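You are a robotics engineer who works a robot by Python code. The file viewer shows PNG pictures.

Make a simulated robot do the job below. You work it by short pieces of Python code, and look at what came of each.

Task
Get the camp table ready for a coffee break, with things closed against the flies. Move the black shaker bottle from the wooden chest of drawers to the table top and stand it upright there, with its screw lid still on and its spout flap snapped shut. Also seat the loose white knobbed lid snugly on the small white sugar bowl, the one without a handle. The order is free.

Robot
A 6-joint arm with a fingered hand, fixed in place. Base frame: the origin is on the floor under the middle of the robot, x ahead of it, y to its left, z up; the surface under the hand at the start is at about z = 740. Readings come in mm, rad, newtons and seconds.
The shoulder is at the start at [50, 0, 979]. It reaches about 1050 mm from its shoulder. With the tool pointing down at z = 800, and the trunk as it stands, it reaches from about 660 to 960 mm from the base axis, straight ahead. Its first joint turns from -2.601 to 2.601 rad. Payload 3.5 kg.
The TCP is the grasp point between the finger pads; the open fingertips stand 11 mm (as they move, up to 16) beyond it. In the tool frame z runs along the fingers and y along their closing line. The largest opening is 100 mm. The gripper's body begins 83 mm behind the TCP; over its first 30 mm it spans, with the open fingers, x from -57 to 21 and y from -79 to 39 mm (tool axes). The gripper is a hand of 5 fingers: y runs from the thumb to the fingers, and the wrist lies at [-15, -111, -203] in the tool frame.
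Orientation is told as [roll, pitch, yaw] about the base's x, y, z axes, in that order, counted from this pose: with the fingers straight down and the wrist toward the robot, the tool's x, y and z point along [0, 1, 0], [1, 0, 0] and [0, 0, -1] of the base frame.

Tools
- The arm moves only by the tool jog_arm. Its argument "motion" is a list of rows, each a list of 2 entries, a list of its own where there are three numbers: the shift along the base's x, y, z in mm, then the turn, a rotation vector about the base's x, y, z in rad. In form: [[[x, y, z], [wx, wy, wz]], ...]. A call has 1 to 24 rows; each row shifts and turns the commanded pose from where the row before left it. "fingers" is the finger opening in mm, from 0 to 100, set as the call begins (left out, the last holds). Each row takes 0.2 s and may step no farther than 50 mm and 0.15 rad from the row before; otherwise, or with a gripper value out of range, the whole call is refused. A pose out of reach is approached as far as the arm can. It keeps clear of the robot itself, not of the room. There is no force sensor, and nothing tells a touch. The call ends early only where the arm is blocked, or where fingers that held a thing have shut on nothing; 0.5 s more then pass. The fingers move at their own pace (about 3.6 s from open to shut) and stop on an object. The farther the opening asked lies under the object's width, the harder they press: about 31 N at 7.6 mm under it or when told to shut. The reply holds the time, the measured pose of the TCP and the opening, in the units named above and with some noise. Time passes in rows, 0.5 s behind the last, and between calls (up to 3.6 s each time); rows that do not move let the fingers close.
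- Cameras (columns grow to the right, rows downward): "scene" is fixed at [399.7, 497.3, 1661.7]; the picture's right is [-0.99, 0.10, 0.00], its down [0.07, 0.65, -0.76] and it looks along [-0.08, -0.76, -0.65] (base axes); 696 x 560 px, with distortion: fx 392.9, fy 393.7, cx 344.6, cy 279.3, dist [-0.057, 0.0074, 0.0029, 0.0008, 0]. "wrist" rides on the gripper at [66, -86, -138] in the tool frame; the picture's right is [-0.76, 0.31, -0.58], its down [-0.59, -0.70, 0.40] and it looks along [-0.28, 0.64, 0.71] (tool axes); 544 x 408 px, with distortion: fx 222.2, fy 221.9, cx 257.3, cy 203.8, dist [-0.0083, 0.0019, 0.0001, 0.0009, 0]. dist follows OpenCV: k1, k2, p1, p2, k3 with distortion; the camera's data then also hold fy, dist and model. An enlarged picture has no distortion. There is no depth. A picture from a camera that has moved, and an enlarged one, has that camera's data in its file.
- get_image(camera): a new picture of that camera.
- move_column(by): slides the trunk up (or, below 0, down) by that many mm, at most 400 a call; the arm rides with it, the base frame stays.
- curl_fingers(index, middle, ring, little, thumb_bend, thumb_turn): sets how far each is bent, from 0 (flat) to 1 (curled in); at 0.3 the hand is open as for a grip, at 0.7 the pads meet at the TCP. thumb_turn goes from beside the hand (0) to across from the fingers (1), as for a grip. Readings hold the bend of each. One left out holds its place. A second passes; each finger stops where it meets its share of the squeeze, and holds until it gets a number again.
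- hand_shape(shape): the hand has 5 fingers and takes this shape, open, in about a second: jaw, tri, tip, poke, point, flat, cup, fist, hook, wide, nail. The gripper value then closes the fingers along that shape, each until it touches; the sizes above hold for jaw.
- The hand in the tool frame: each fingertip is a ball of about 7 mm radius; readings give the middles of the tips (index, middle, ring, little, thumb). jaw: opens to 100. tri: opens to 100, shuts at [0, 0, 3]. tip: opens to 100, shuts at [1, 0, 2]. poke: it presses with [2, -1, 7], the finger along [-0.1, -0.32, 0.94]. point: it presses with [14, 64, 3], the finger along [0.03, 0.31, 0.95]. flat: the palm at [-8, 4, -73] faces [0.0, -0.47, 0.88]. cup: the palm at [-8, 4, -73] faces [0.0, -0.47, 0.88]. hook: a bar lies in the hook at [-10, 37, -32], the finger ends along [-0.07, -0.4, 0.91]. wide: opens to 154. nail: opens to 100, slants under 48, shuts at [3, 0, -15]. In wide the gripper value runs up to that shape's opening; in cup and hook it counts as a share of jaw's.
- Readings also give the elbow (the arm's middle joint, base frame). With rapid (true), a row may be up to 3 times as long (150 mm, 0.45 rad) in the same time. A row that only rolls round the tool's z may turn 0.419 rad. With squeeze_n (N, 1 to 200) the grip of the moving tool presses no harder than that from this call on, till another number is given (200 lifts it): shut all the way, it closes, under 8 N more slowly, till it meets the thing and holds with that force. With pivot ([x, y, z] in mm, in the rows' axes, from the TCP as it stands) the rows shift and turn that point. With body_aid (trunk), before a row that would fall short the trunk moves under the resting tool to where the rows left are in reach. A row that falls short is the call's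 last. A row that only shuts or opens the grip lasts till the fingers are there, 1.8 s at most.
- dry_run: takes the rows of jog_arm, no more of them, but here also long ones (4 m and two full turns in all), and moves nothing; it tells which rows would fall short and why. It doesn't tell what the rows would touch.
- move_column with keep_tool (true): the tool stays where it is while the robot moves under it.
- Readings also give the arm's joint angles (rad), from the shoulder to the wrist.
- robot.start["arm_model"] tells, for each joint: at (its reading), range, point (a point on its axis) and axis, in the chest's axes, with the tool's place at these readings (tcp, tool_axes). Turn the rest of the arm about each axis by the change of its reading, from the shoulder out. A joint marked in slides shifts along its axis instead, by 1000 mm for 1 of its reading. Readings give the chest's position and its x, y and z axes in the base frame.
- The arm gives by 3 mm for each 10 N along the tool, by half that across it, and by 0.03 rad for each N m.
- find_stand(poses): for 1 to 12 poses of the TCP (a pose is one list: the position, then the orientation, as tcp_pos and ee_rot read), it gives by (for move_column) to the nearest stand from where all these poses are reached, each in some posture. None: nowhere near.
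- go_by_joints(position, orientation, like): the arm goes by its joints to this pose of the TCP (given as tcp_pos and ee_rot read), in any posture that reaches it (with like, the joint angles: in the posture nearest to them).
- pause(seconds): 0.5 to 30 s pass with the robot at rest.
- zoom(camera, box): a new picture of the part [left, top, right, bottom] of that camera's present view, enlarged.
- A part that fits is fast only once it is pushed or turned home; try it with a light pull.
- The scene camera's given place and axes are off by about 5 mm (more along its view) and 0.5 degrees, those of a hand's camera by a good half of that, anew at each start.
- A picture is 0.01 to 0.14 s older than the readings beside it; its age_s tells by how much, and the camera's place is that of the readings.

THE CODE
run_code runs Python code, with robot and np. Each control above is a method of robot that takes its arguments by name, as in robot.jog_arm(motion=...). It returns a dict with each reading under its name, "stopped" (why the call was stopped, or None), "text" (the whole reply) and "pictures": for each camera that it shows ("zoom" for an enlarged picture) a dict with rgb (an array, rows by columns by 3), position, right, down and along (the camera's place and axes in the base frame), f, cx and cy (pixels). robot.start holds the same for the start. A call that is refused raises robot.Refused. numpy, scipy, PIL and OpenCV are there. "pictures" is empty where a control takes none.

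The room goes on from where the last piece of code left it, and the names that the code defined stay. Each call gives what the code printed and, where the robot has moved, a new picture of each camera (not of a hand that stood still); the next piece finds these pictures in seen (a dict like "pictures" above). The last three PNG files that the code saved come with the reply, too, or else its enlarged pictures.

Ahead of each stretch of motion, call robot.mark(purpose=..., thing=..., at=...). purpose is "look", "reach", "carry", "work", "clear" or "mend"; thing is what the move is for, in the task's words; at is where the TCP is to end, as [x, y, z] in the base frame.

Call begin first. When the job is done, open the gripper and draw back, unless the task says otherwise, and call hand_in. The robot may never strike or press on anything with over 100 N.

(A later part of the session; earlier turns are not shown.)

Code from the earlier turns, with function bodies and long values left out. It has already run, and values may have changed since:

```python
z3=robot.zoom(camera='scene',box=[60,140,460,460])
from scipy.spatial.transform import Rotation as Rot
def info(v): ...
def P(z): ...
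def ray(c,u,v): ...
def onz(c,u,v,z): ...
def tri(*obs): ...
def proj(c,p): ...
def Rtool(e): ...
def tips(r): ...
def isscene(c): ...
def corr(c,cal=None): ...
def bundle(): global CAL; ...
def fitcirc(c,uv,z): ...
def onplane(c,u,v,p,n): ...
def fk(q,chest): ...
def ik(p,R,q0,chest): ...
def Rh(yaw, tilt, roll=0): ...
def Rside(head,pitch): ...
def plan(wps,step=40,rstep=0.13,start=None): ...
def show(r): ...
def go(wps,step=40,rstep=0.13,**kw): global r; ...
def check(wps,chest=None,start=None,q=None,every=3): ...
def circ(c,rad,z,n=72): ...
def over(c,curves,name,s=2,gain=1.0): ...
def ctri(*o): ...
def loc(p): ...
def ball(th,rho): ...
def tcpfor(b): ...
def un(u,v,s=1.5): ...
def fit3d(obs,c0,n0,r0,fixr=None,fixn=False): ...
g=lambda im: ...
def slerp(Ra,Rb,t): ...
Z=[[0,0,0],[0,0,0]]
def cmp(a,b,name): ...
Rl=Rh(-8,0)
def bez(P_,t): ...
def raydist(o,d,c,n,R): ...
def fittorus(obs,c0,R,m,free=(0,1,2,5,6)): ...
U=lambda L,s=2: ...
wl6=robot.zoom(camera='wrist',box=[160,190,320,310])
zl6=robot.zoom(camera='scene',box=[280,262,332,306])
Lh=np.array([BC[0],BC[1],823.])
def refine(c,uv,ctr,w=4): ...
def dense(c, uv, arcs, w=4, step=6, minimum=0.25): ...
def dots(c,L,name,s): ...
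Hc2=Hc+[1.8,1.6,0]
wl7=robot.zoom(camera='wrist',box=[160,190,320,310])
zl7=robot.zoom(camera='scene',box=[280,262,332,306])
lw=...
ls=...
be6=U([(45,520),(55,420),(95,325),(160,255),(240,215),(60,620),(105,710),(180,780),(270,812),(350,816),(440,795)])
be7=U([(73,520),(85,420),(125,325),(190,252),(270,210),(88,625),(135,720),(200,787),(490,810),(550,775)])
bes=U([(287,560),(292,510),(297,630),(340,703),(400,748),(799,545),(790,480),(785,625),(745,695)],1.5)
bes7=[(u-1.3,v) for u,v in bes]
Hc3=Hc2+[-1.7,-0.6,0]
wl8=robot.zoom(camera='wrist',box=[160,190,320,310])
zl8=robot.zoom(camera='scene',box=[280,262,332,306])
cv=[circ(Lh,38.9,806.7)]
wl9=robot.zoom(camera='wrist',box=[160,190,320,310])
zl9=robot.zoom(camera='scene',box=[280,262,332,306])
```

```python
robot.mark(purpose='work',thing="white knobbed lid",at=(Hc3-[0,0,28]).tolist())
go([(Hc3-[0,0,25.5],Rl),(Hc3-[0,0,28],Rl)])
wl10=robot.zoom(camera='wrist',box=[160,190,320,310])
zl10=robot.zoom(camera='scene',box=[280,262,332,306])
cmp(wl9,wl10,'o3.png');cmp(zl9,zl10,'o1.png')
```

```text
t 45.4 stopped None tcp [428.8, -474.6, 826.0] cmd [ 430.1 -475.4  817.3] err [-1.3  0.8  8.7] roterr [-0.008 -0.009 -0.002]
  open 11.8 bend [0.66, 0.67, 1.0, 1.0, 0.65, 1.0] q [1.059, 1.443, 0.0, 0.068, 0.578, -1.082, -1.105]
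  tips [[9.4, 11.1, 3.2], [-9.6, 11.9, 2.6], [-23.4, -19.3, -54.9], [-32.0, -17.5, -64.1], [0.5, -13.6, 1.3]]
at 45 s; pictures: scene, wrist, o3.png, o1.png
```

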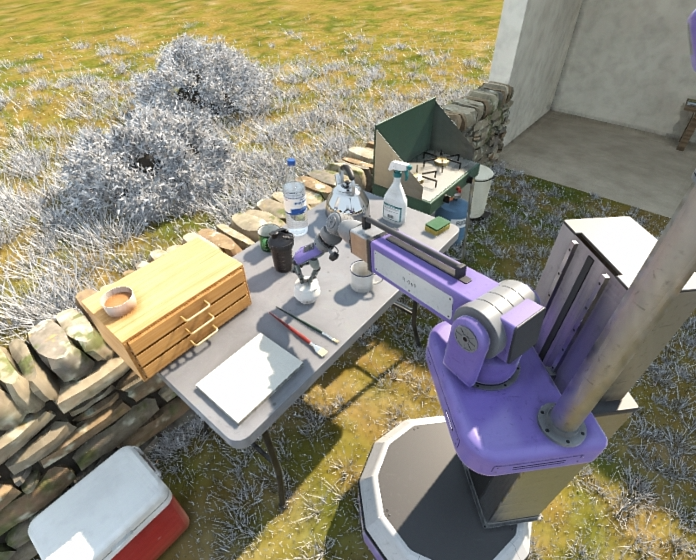

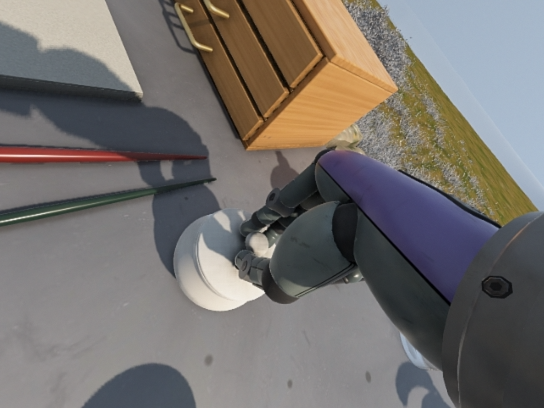

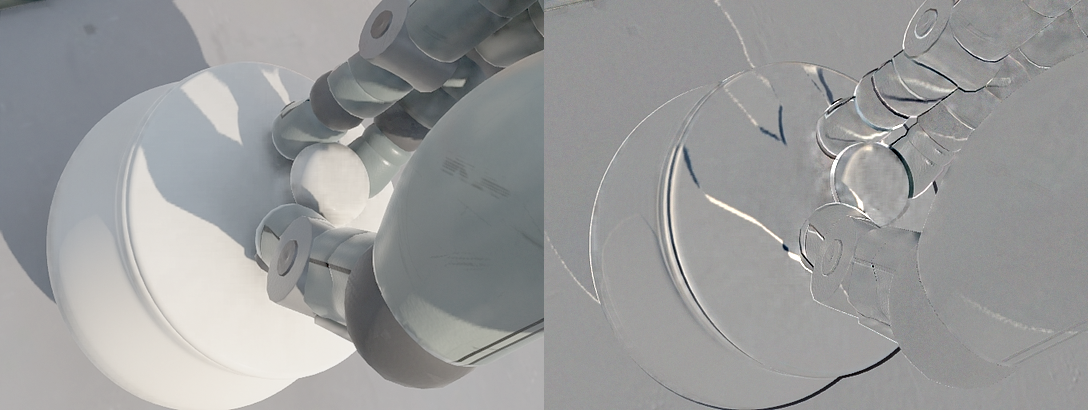

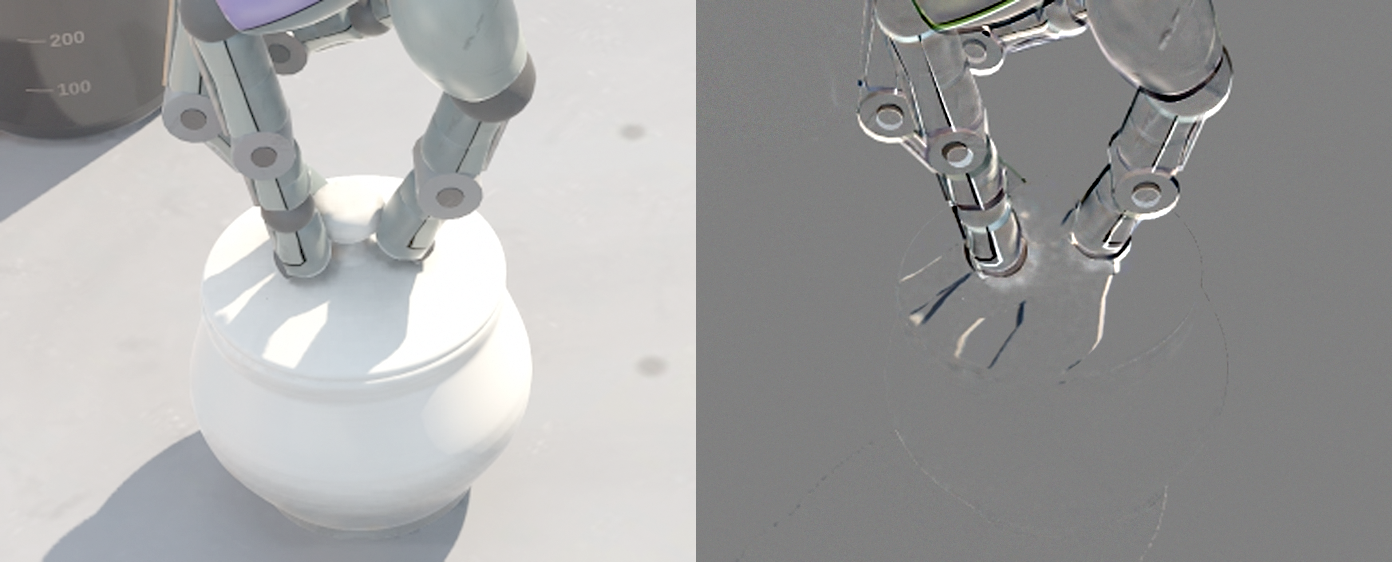

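```python
robot.mark(purpose='work',thing="white knobbed lid",at=(Hc3-[0,0,18]).tolist())
go([(Hc3-[0,0,22],Rl),(Hc3-[0,0,18],Rl)])
wl11=robot.zoom(camera='wrist',box=[160,190,320,310])
zl11=robot.zoom(camera='scene',box=[280,262,332,306])
cmp(wl8,wl11,'o3.png');cmp(zl10,zl11,'o1.png')
```

```text
t 46.2 stopped None tcp [429.0, -476.1, 828.1] cmd [ 430.1 -475.4  827.3] err [-1.1 -0.7  0.8] roterr [-0.004 -0.     0.001]
  open 11.5 bend [0.66, 0.66, 1.0, 1.0, 0.65, 1.0] q [1.059, 1.45, 0.0, 0.068, 0.571, -1.093, -1.098]
  tips [[9.3, 12.4, 3.4], [-9.6, 11.9, 2.6], [-23.4, -19.3, -54.9], [-32.0, -17.5, -64.1], [0.5, -13.6, 1.3]]
at 46 s; pictures: scene, wrist, o3.png, o1.png
```

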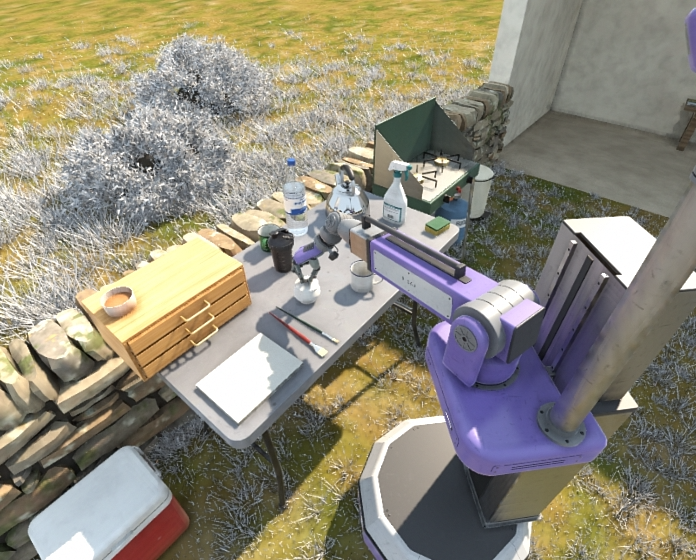

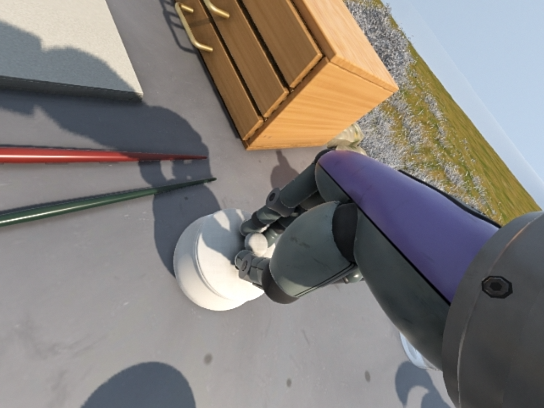

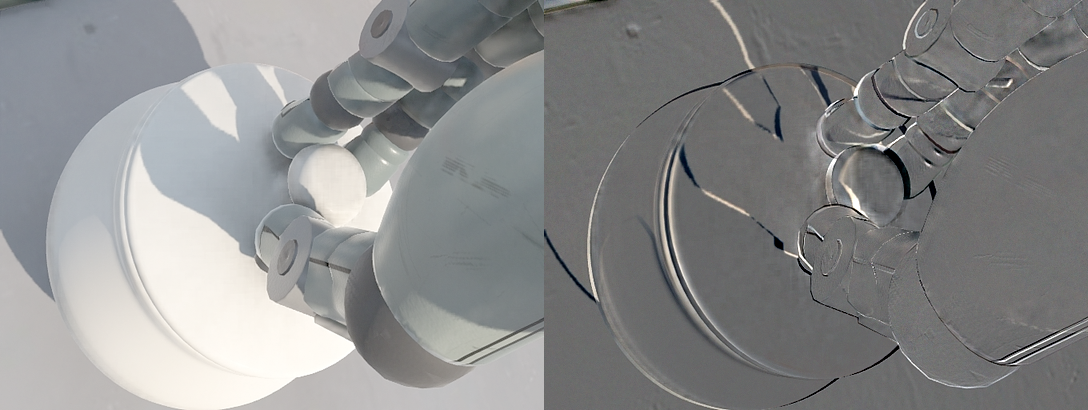

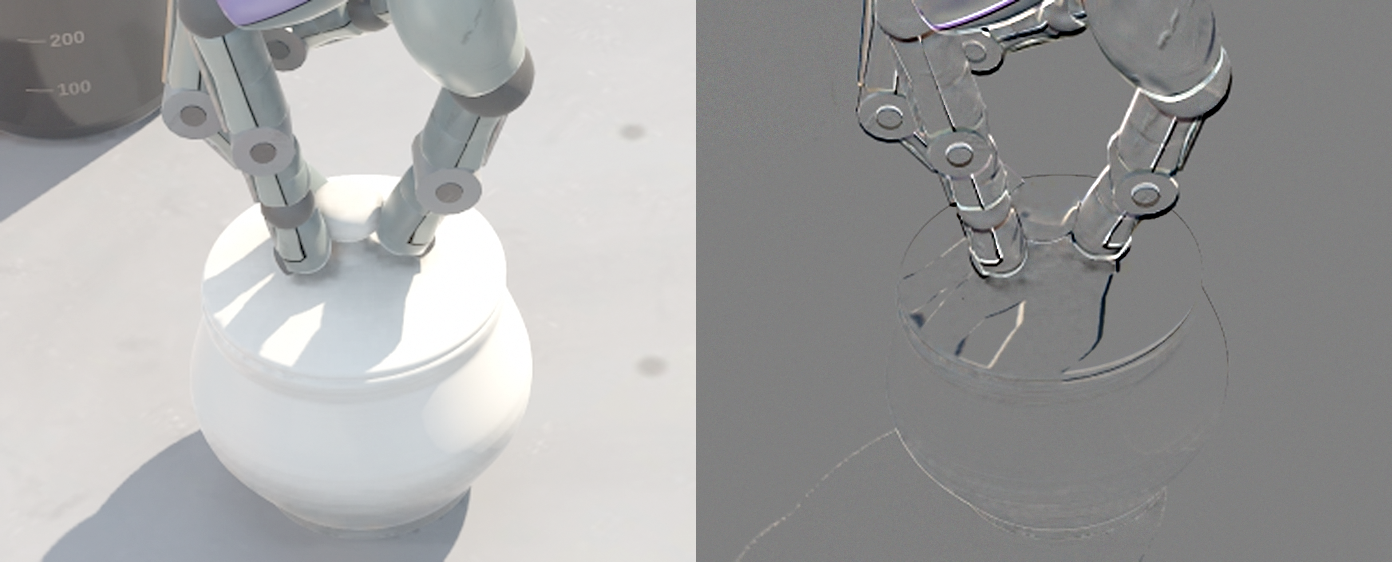

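```python
robot.mark(purpose='work',thing="white knobbed lid",at=(Hc3-[0,0,16]).tolist())
go([(Hc3-[0,0,16],Rl)])
wl12=robot.zoom(camera='wrist',box=[160,190,320,310])
zl12=robot.zoom(camera='scene',box=[280,262,332,306])
cmp(wl11,wl12,'o3.png');cmp(zl10,zl12,'o1.png')
```

```text
t 46.7 stopped None tcp [429.3, -474.4, 829.9] cmd [ 430.1 -475.4  829.3] err [-0.8  1.   0.6] roterr [-0.002 -0.001  0.001]
  open 12.1 bend [0.65, 0.66, 1.0, 1.0, 0.65, 1.0] q [1.059, 1.452, 0.0, 0.068, 0.569, -1.094, -1.096]
  tips [[8.4, 13.0, 2.8], [-9.7, 13.5, 3.0], [-23.4, -19.3, -54.9], [-32.0, -17.5, -64.1], [1.3, -14.3, 2.9]]
at 47 s; pictures: scene, wrist, o3.png, o1.png
```

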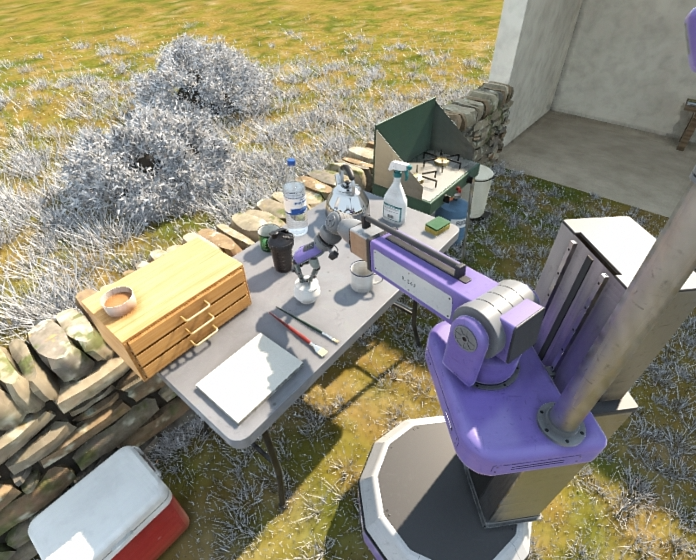

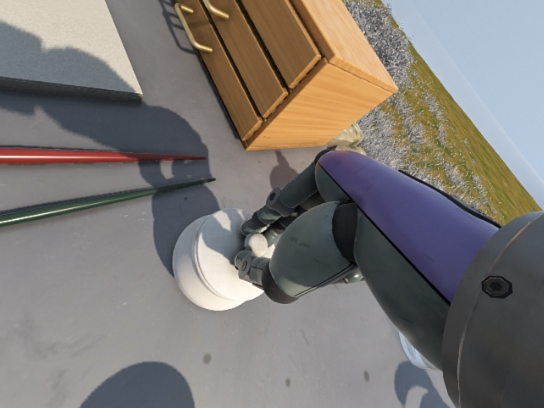

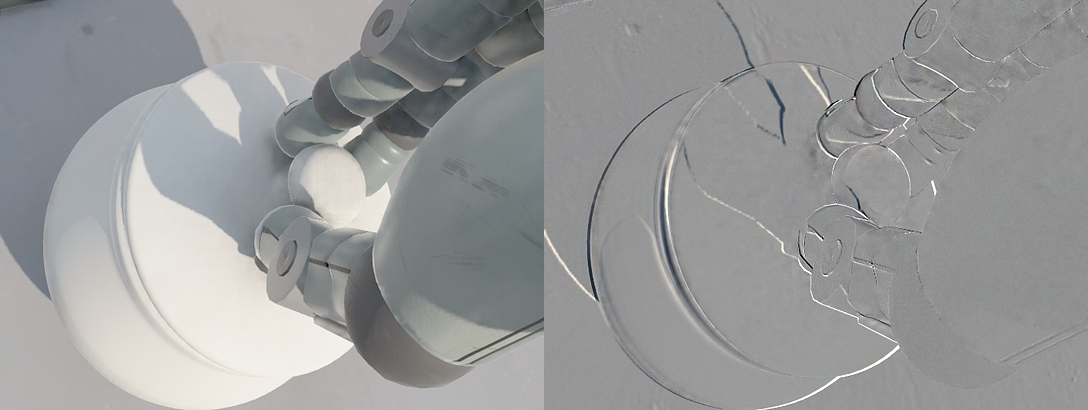

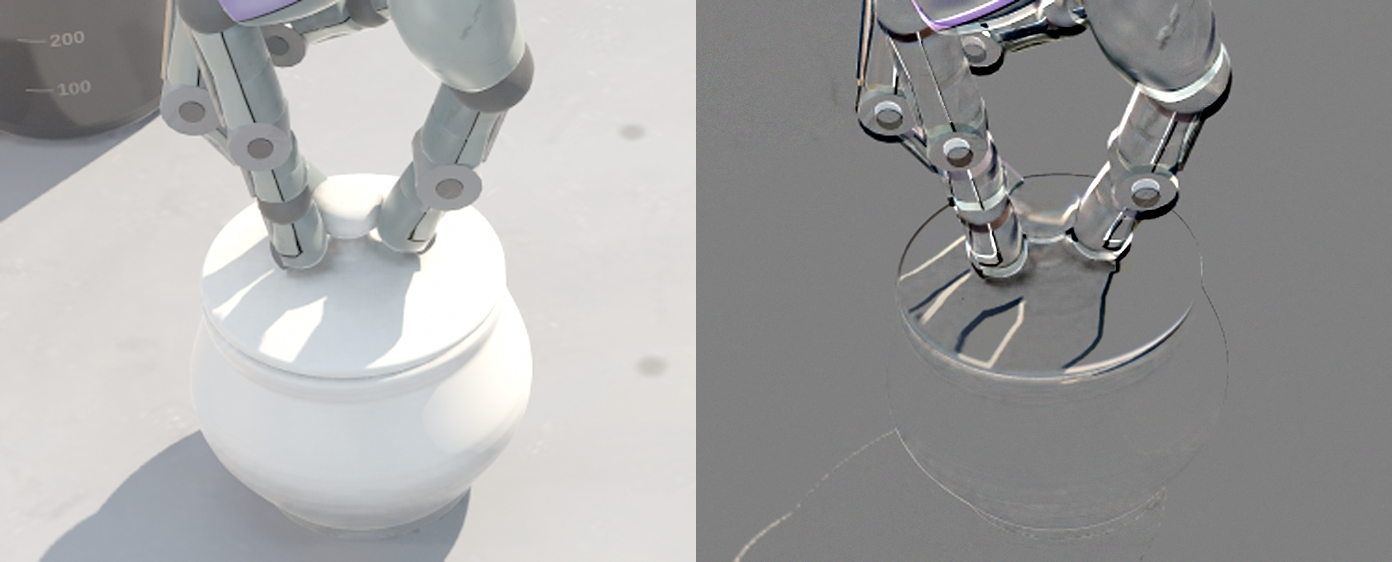

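```python
robot.mark(purpose='work',thing="white knobbed lid",at=(Hc3-[0,0,13]).tolist())
go([(Hc3-[0,0,13],Rl)])
wl13=robot.zoom(camera='wrist',box=[160,190,320,310])
zl13=robot.zoom(camera='scene',box=[280,262,332,306])
cmp(wl12,wl13,'o3.png');cmp(zl12,zl13,'o1.png')
```

```text
t 47.4 stopped None tcp [429.1, -475.8, 833.3] cmd [ 430.1 -475.4  832.3] err [-1.  -0.4  1. ] roterr [-0.002 -0.001  0.001]
  open 12.1 bend [0.65, 0.66, 1.0, 1.0, 0.65, 1.0] q [1.059, 1.459, 0.0, 0.068, 0.567, -1.101, -1.091]
  tips [[8.4, 13.0, 2.8], [-9.7, 13.5, 3.0], [-23.4, -19.3, -54.9], [-32.0, -17.5, -64.1], [1.3, -14.3, 2.9]]
at 47 s; pictures: scene, wrist, o3.png, o1.png
```

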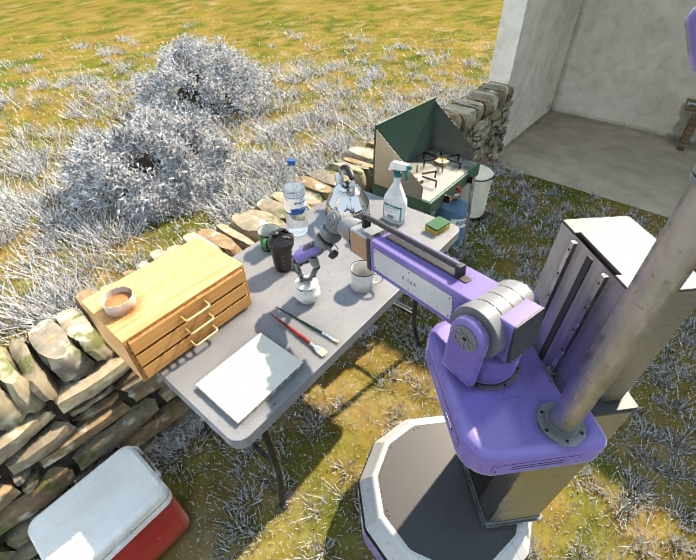

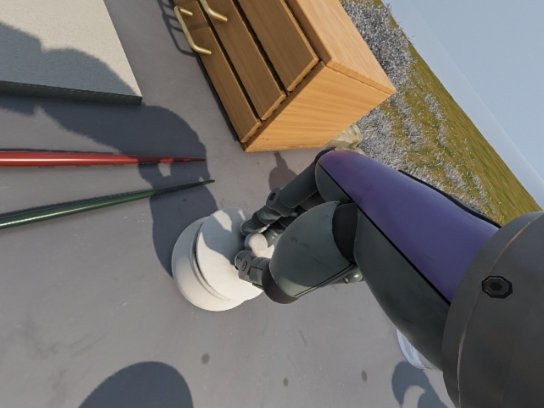

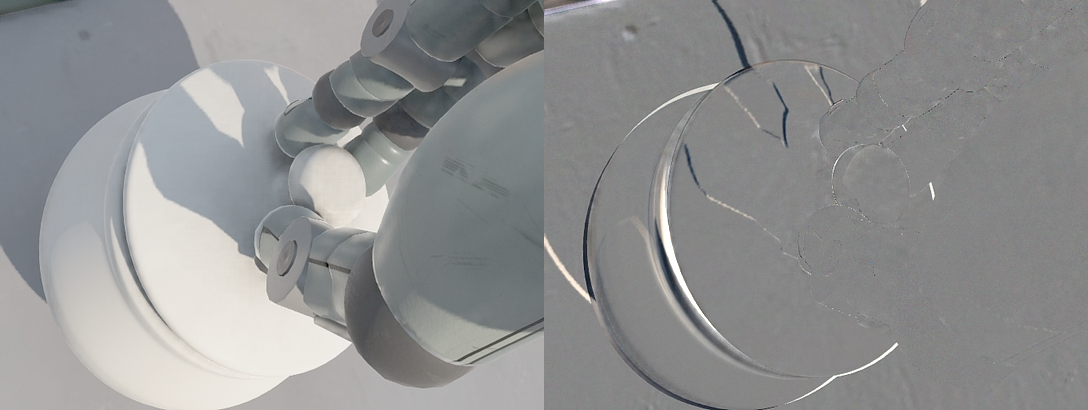

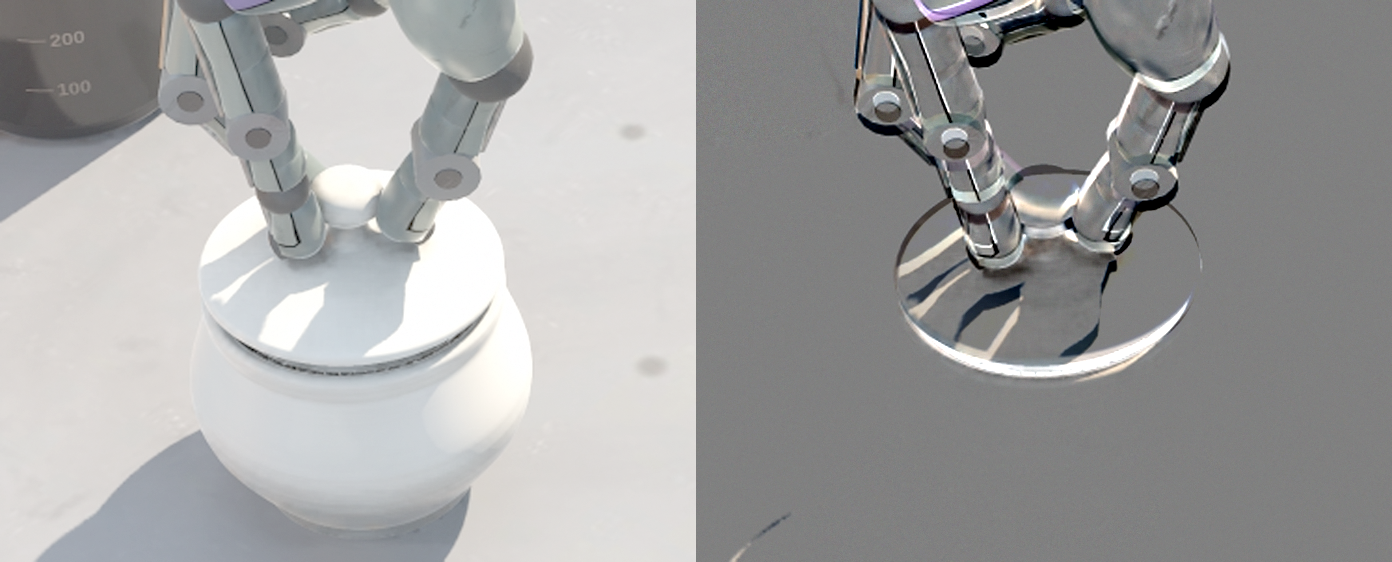

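```python
lw0=[(u+2,v-1) for u,v in U([(390,148),(440,131),(490,124),(550,130),(610,153),(320,200),(270,282),(247,370),(247,470),(268,560),(313,635),(372,695),(440,733),(610,742),(660,718),(700,684),(772,355)])]
lw=dense(wl13,lw0,[(55,78),(112,215),(236,288),(335,345)],w=6,minimum=.8)
ls0=[(199,272),(210,232),(245,198),(390,170),(470,200),(495,232),(503,262),(470,322),(420,355),(350,367),(280,355),(230,325)]
ls=dense(zl13,ls0,[(28,150),(172,215),(328,358)],w=5,minimum=.6)
dots(wl13,lw,'o1.png',2);dots(zl13,ls,'o2.png',1.5)
print('lid',fittorus([(wl13,lw,1),(zl13,ls,1)],[430,-476,811],37.3,1.5,free=(0,1,2,3,4,5)))
print('lid w',fittorus([(wl13,lw,1)],[430,-476,811],37.3,1.5,free=(0,1,2,3,4)))
print('lid s',fittorus([(zl13,ls,1)],[430,-476,811],37.3,1.5,free=(0,1,3,4,5)))
print('knob',ctri((wl13,328,184),(zl13,349,195)))
```

```text
lid (array([ 431.385, -475.273,  811.664,   -0.008,   -0.026,   37.32 ,    1.5  ]), 0.4)
lid w (array([ 431.506, -475.274,  811.591,   -0.015,   -0.052,   37.3  ,    1.5  ]), 0.42)
lid s (array([ 431.034, -475.679,  811.   ,   -0.014,   -0.039,   37.731,    1.5  ]), 0.09)
knob (array([ 430.1, -475. ,  835.8]), [0.5, 0.5])
at 47 s; pictures: o1.png, o2.png
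```

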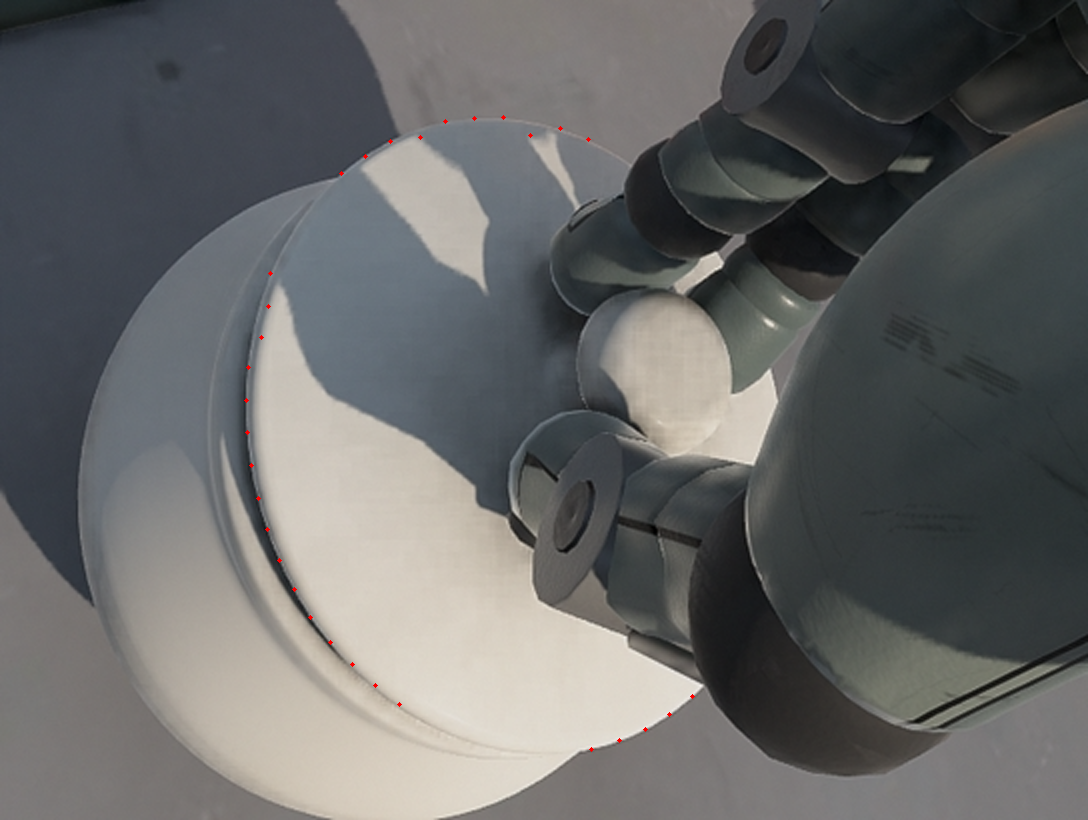

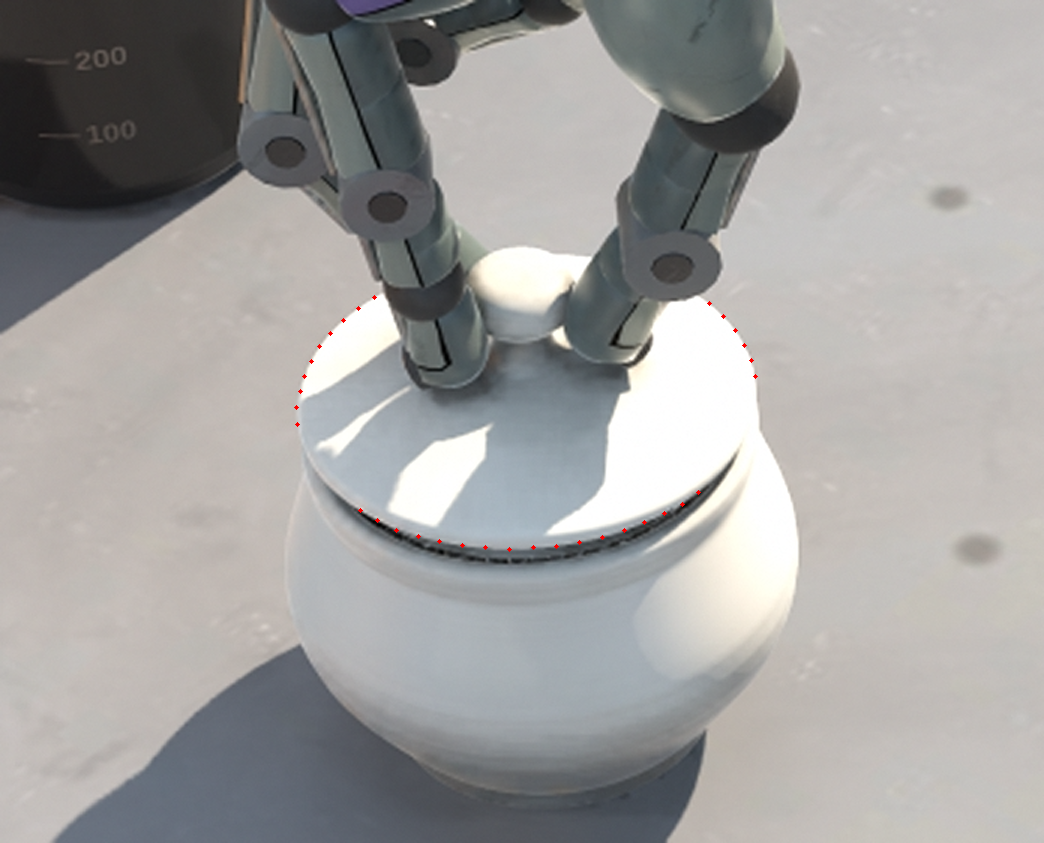

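```python
Rl2=Rot.from_rotvec([-0.02,0.008,0]).as_matrix()@Rl
robot.mark(purpose='work',thing="white knobbed lid",at=(Hc3-[0,0,6]).tolist())
go([(Hc3-[0,0,6],Rl2)])
wl14=robot.zoom(camera='wrist',box=[160,190,320,310])
zl14=robot.zoom(camera='scene',box=[280,262,332,306])
cv=[circ((431.1,-476.3),38.9,818.6),circ((431.1,-476.3),39,802.8)]
over(wl14,cv,'o1.png');over(zl14,cv,'o2.png',s=1.5);cmp(wl13,wl14,'o3.png')
```

```text
t 48.0 stopped None tcp [428.6, -474.4, 841.1] cmd [ 430.1 -475.4  839.3] err [-1.5  1.   1.8] roterr [0.002 0.003 0.001]
  open 12.1 bend [0.65, 0.66, 1.0, 1.0, 0.65, 1.0] q [1.052, 1.475, 0.0, 0.065, 0.546, -1.101, -1.08]
  tips [[8.4, 13.0, 2.8], [-9.7, 13.5, 3.0], [-23.4, -19.3, -54.9], [-32.0, -17.5, -64.1], [1.3, -14.3, 2.9]]
at 48 s; pictures: scene, wrist, o1.png, o2.png, o3.png
```

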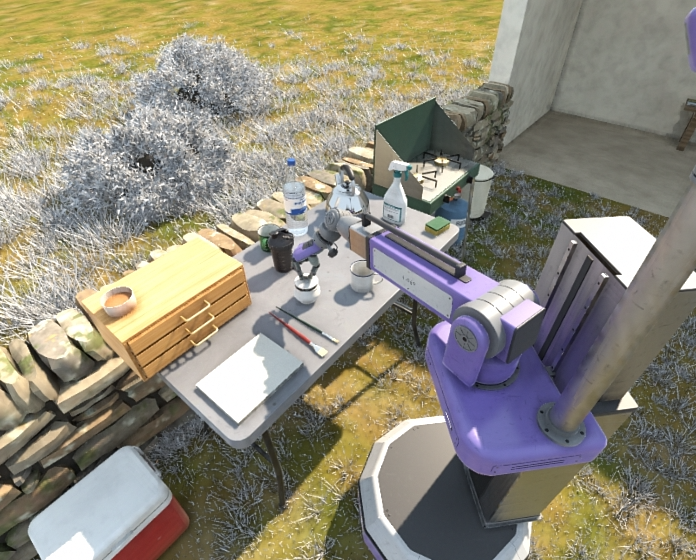

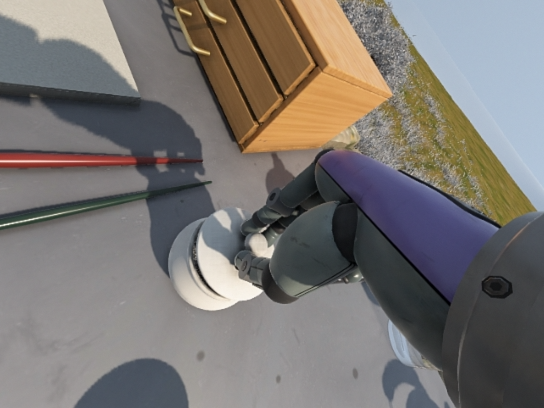

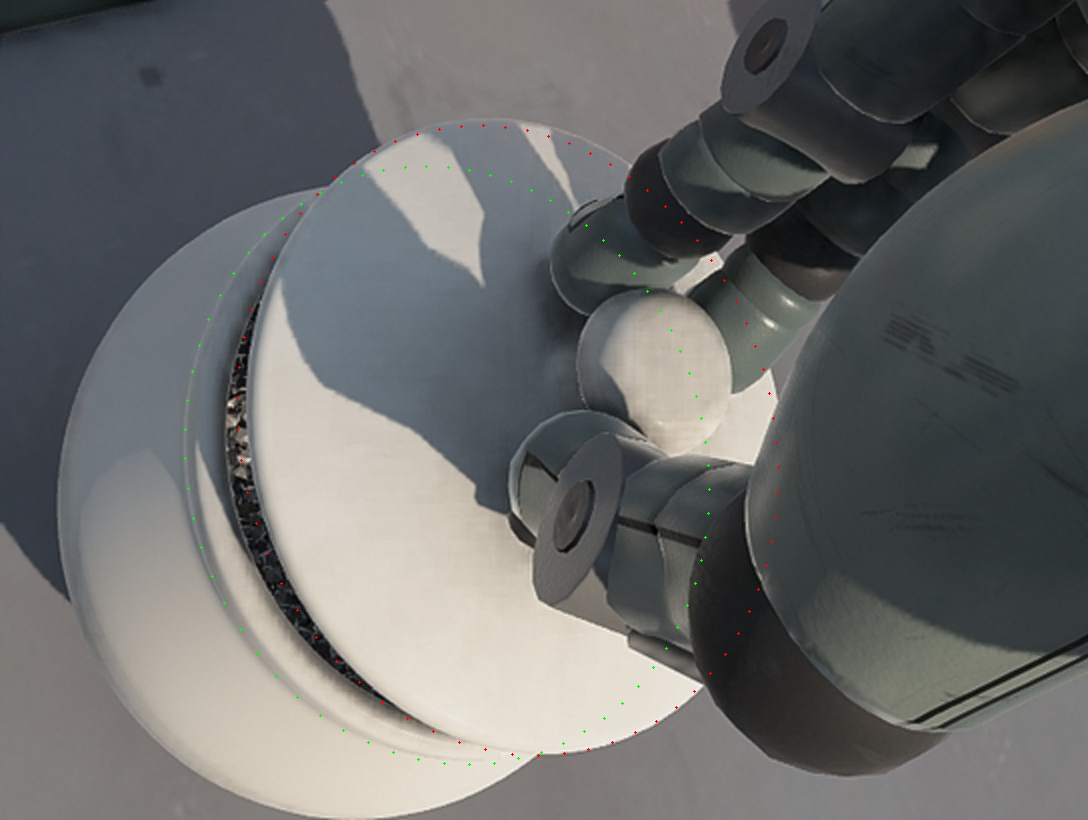

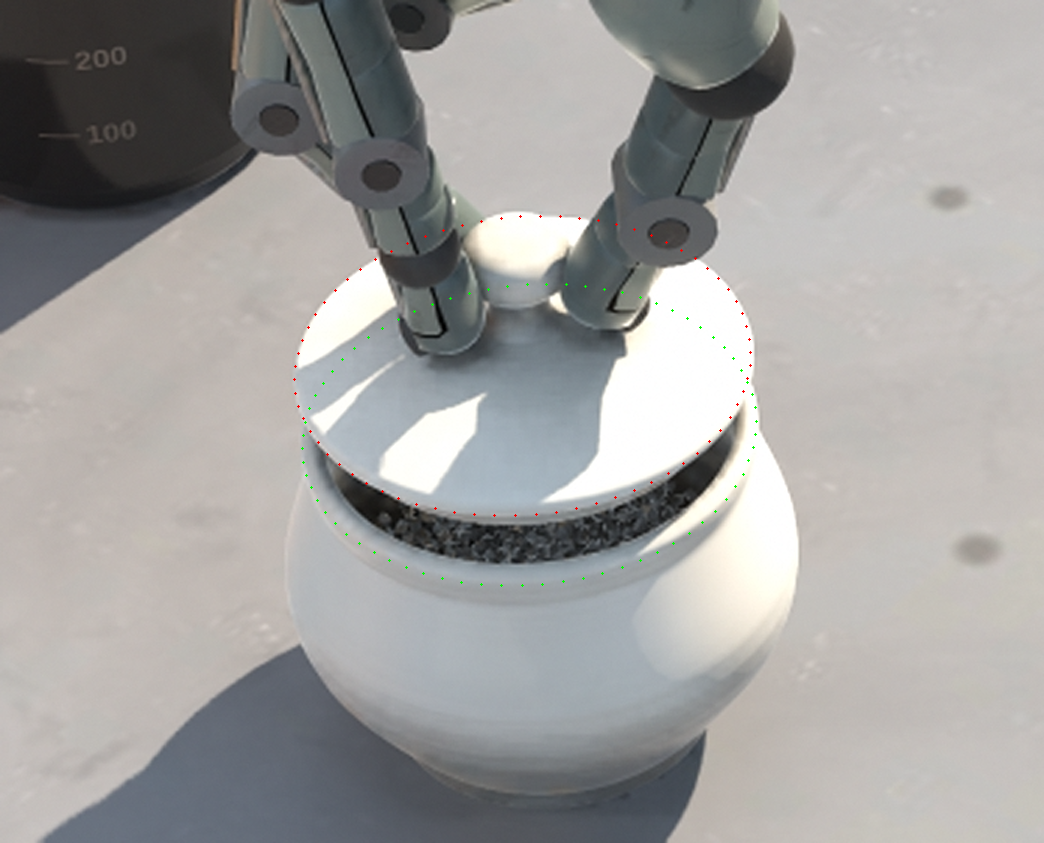

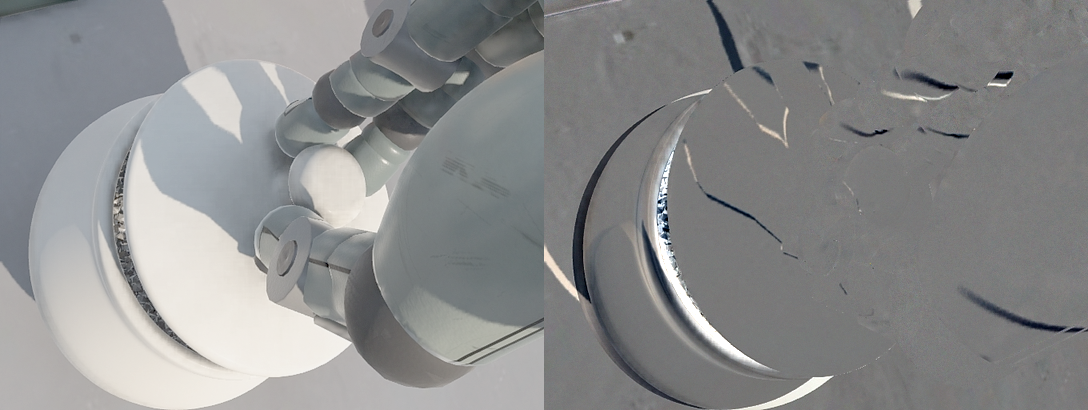

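```python
Hc4=Hc3+[-0.2,0,0]
robot.mark(purpose='work',thing="white knobbed lid",at=(Hc4-[0,0,29]).tolist())
go([(Hc4-[0,0,18],Rl2,3),(Hc4-[0,0,29],Rl2,4)])
wl15=robot.zoom(camera='wrist',box=[160,190,320,310])
zl15=robot.zoom(camera='scene',box=[280,262,332,306])
cmp(zl10,zl15,'o1.png');over(wl15,[],'o2.png')
```

```text
t 50.1 stopped None tcp [428.8, -474.4, 824.8] cmd [ 429.9 -475.4  816.3] err [-1.1  1.   8.5] roterr [-0.002 -0.009  0.004]
  open 12.2 bend [0.66, 0.67, 1.0, 1.0, 0.65, 1.0] q [1.052, 1.445, 0.0, 0.066, 0.56, -1.072, -1.101]
  tips [[8.2, 12.2, 3.6], [-9.9, 11.8, 3.7], [-23.4, -19.3, -54.9], [-32.0, -17.5, -64.1], [1.3, -14.3, 2.9]]
at 50 s; pictures: scene, wrist, o1.png, o2.png
```

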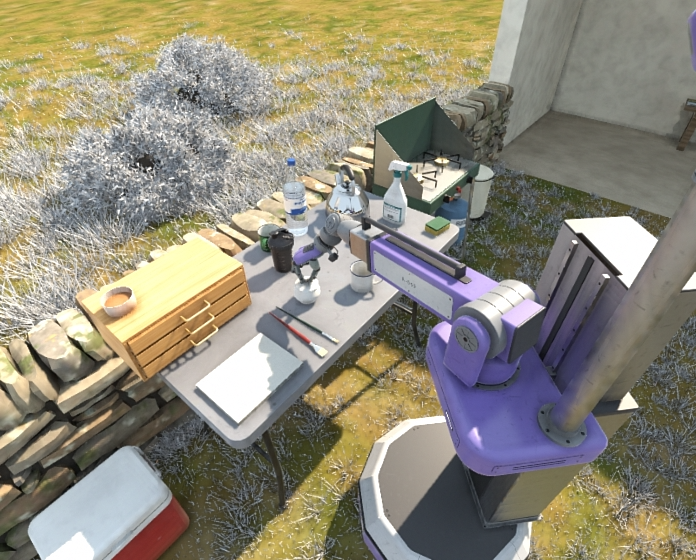

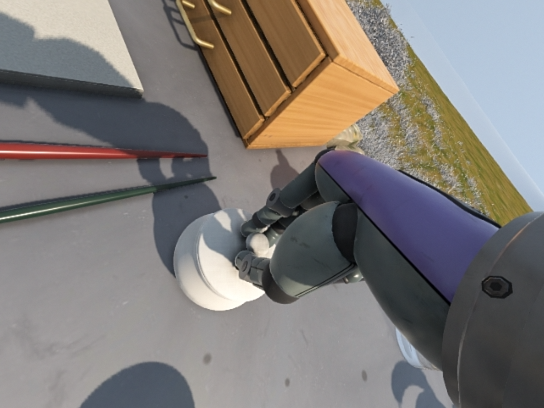

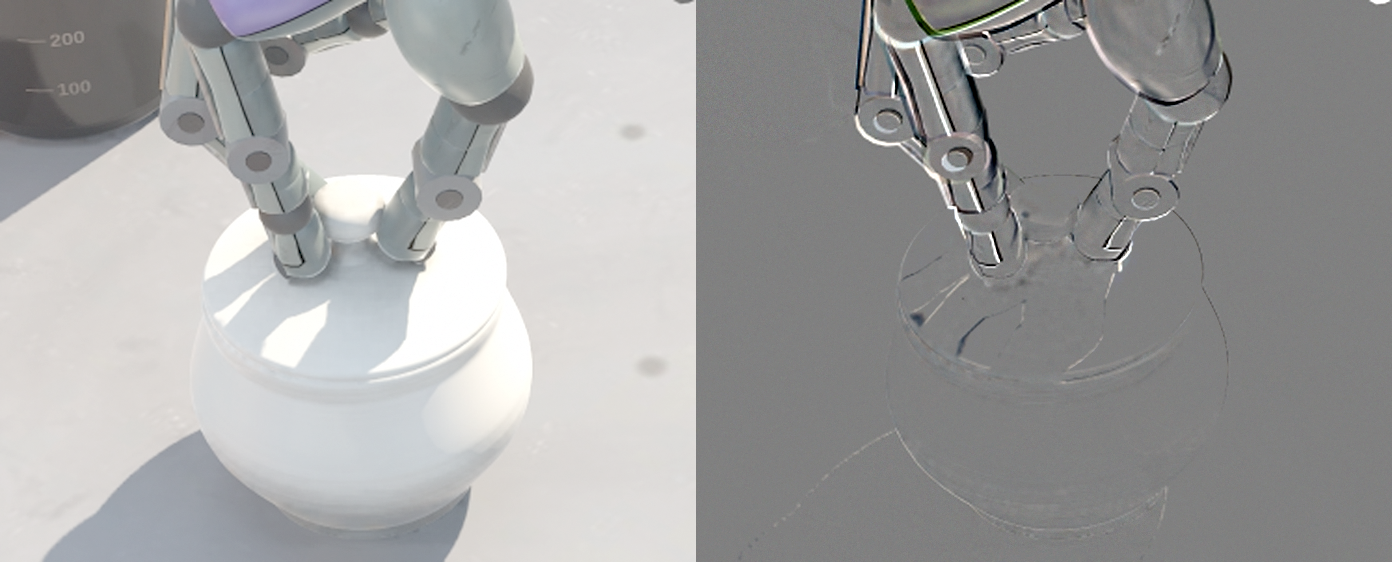

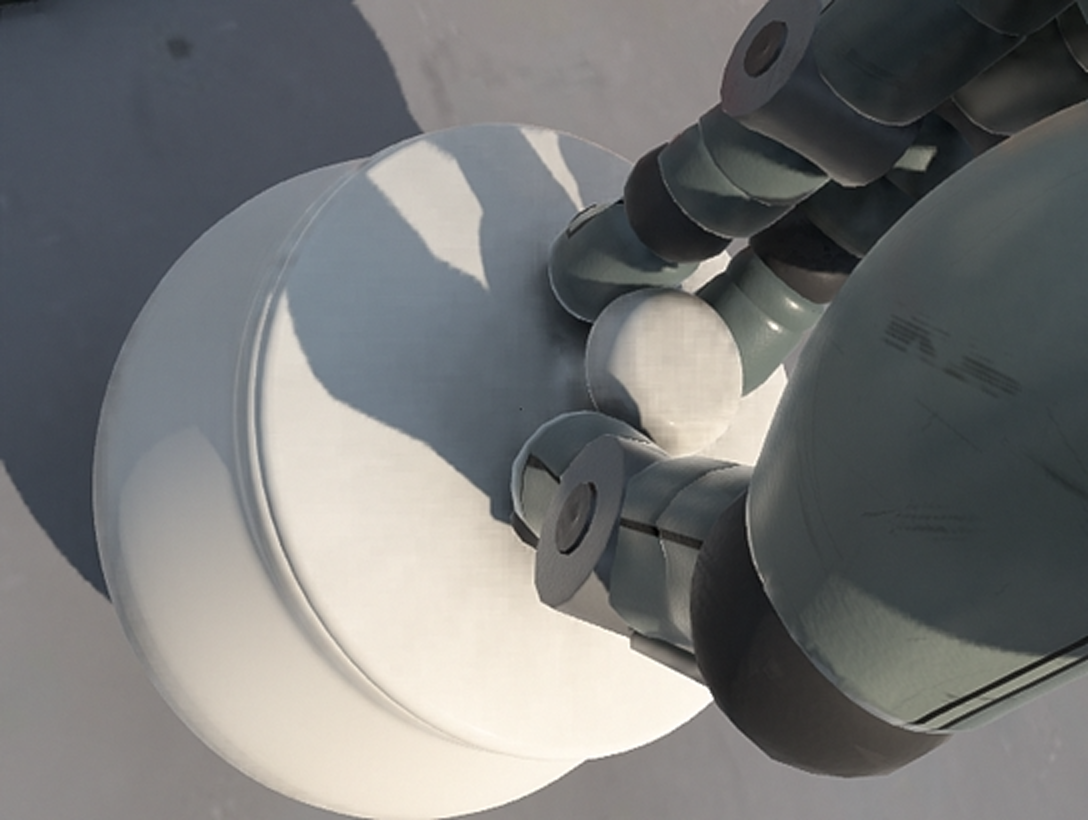

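```python
end=Hc4+[-25,0,115]
robot.mark(purpose='clear',thing="white knobbed lid",at=end.tolist())
go([(Hc4-[0,0,21.5],Rl2)])
r=robot.jog_arm(motion=[Z],fingers=50);show(r)
if r['opening']>40:
    go([(Hc4+[0,0,-8],Rl2),(Hc4+[0,0,15],Rl2),(end,Rl2,25)],fingers=100)
zl16=robot.zoom(camera='scene',box=[280,262,332,306]);cmp(zl15,zl16,'o1.png')
ze=robot.zoom(camera='scene',box=[60,140,460,460]);cmp(z3,ze,'o2.png')
zs2=robot.zoom(camera='scene',box=[245,220,355,310]);over(zs2,[],'o3.png',s=1.5,gain=1.2)
```

```text
t 50.7 stopped None tcp [430.0, -474.4, 827.4] cmd [ 429.9 -475.4  823.8] err [0.1 1.  3.6] roterr [-0.    -0.002  0.004]
  open 11.6 bend [0.66, 0.67, 1.0, 1.0, 0.65, 1.0] q [1.052, 1.449, 0.0, 0.065, 0.557, -1.079, -1.096]
  tips [[7.7, 11.8, 2.9], [-9.7, 11.9, 3.6], [-23.4, -19.3, -54.9], [-32.0, -17.5, -64.1], [0.5, -14.0, 3.0]]
t 52.7 stopped None tcp [429.2, -475.0, 825.0] cmd [ 429.9 -475.4  823.8] err [-0.7  0.4  1.2] roterr [0.002 0.001 0.002]
  open 50.4 bend [0.5, 0.5, 0.94, 0.96, 0.49, 1.0] q [1.051, 1.447, 0.0, 0.066, 0.553, -1.079, -1.096]
  tips [[9.6, 32.6, 3.2], [-8.0, 31.7, 3.8], [-23.6, -16.3, -41.7], [-33.1, -16.1, -49.0], [-0.1, -32.6, 1.8]]
t 54.8 stopped None tcp [402.6, -476.5, 961.1] cmd [ 404.9 -475.4  960.3] err [-2.3 -1.1  0.8] roterr [0.002 0.001 0.002]
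  open 98.7 bend [0.3, 0.3, 0.94, 0.96, 0.31, 0.98] q [1.096, 1.698, 0.0, 0.054, 0.518, -1.318, -0.998]
  tips [[9.1, 56.2, 0.0], [-8.3, 56.6, 3.9], [-23.6, -16.3, -41.7], [-33.1, -16.1, -49.0], [-0.6, -58.6, 2.7]]
at 55 s; pictures: scene, wrist, o1.png, o2.png, o3.png
```

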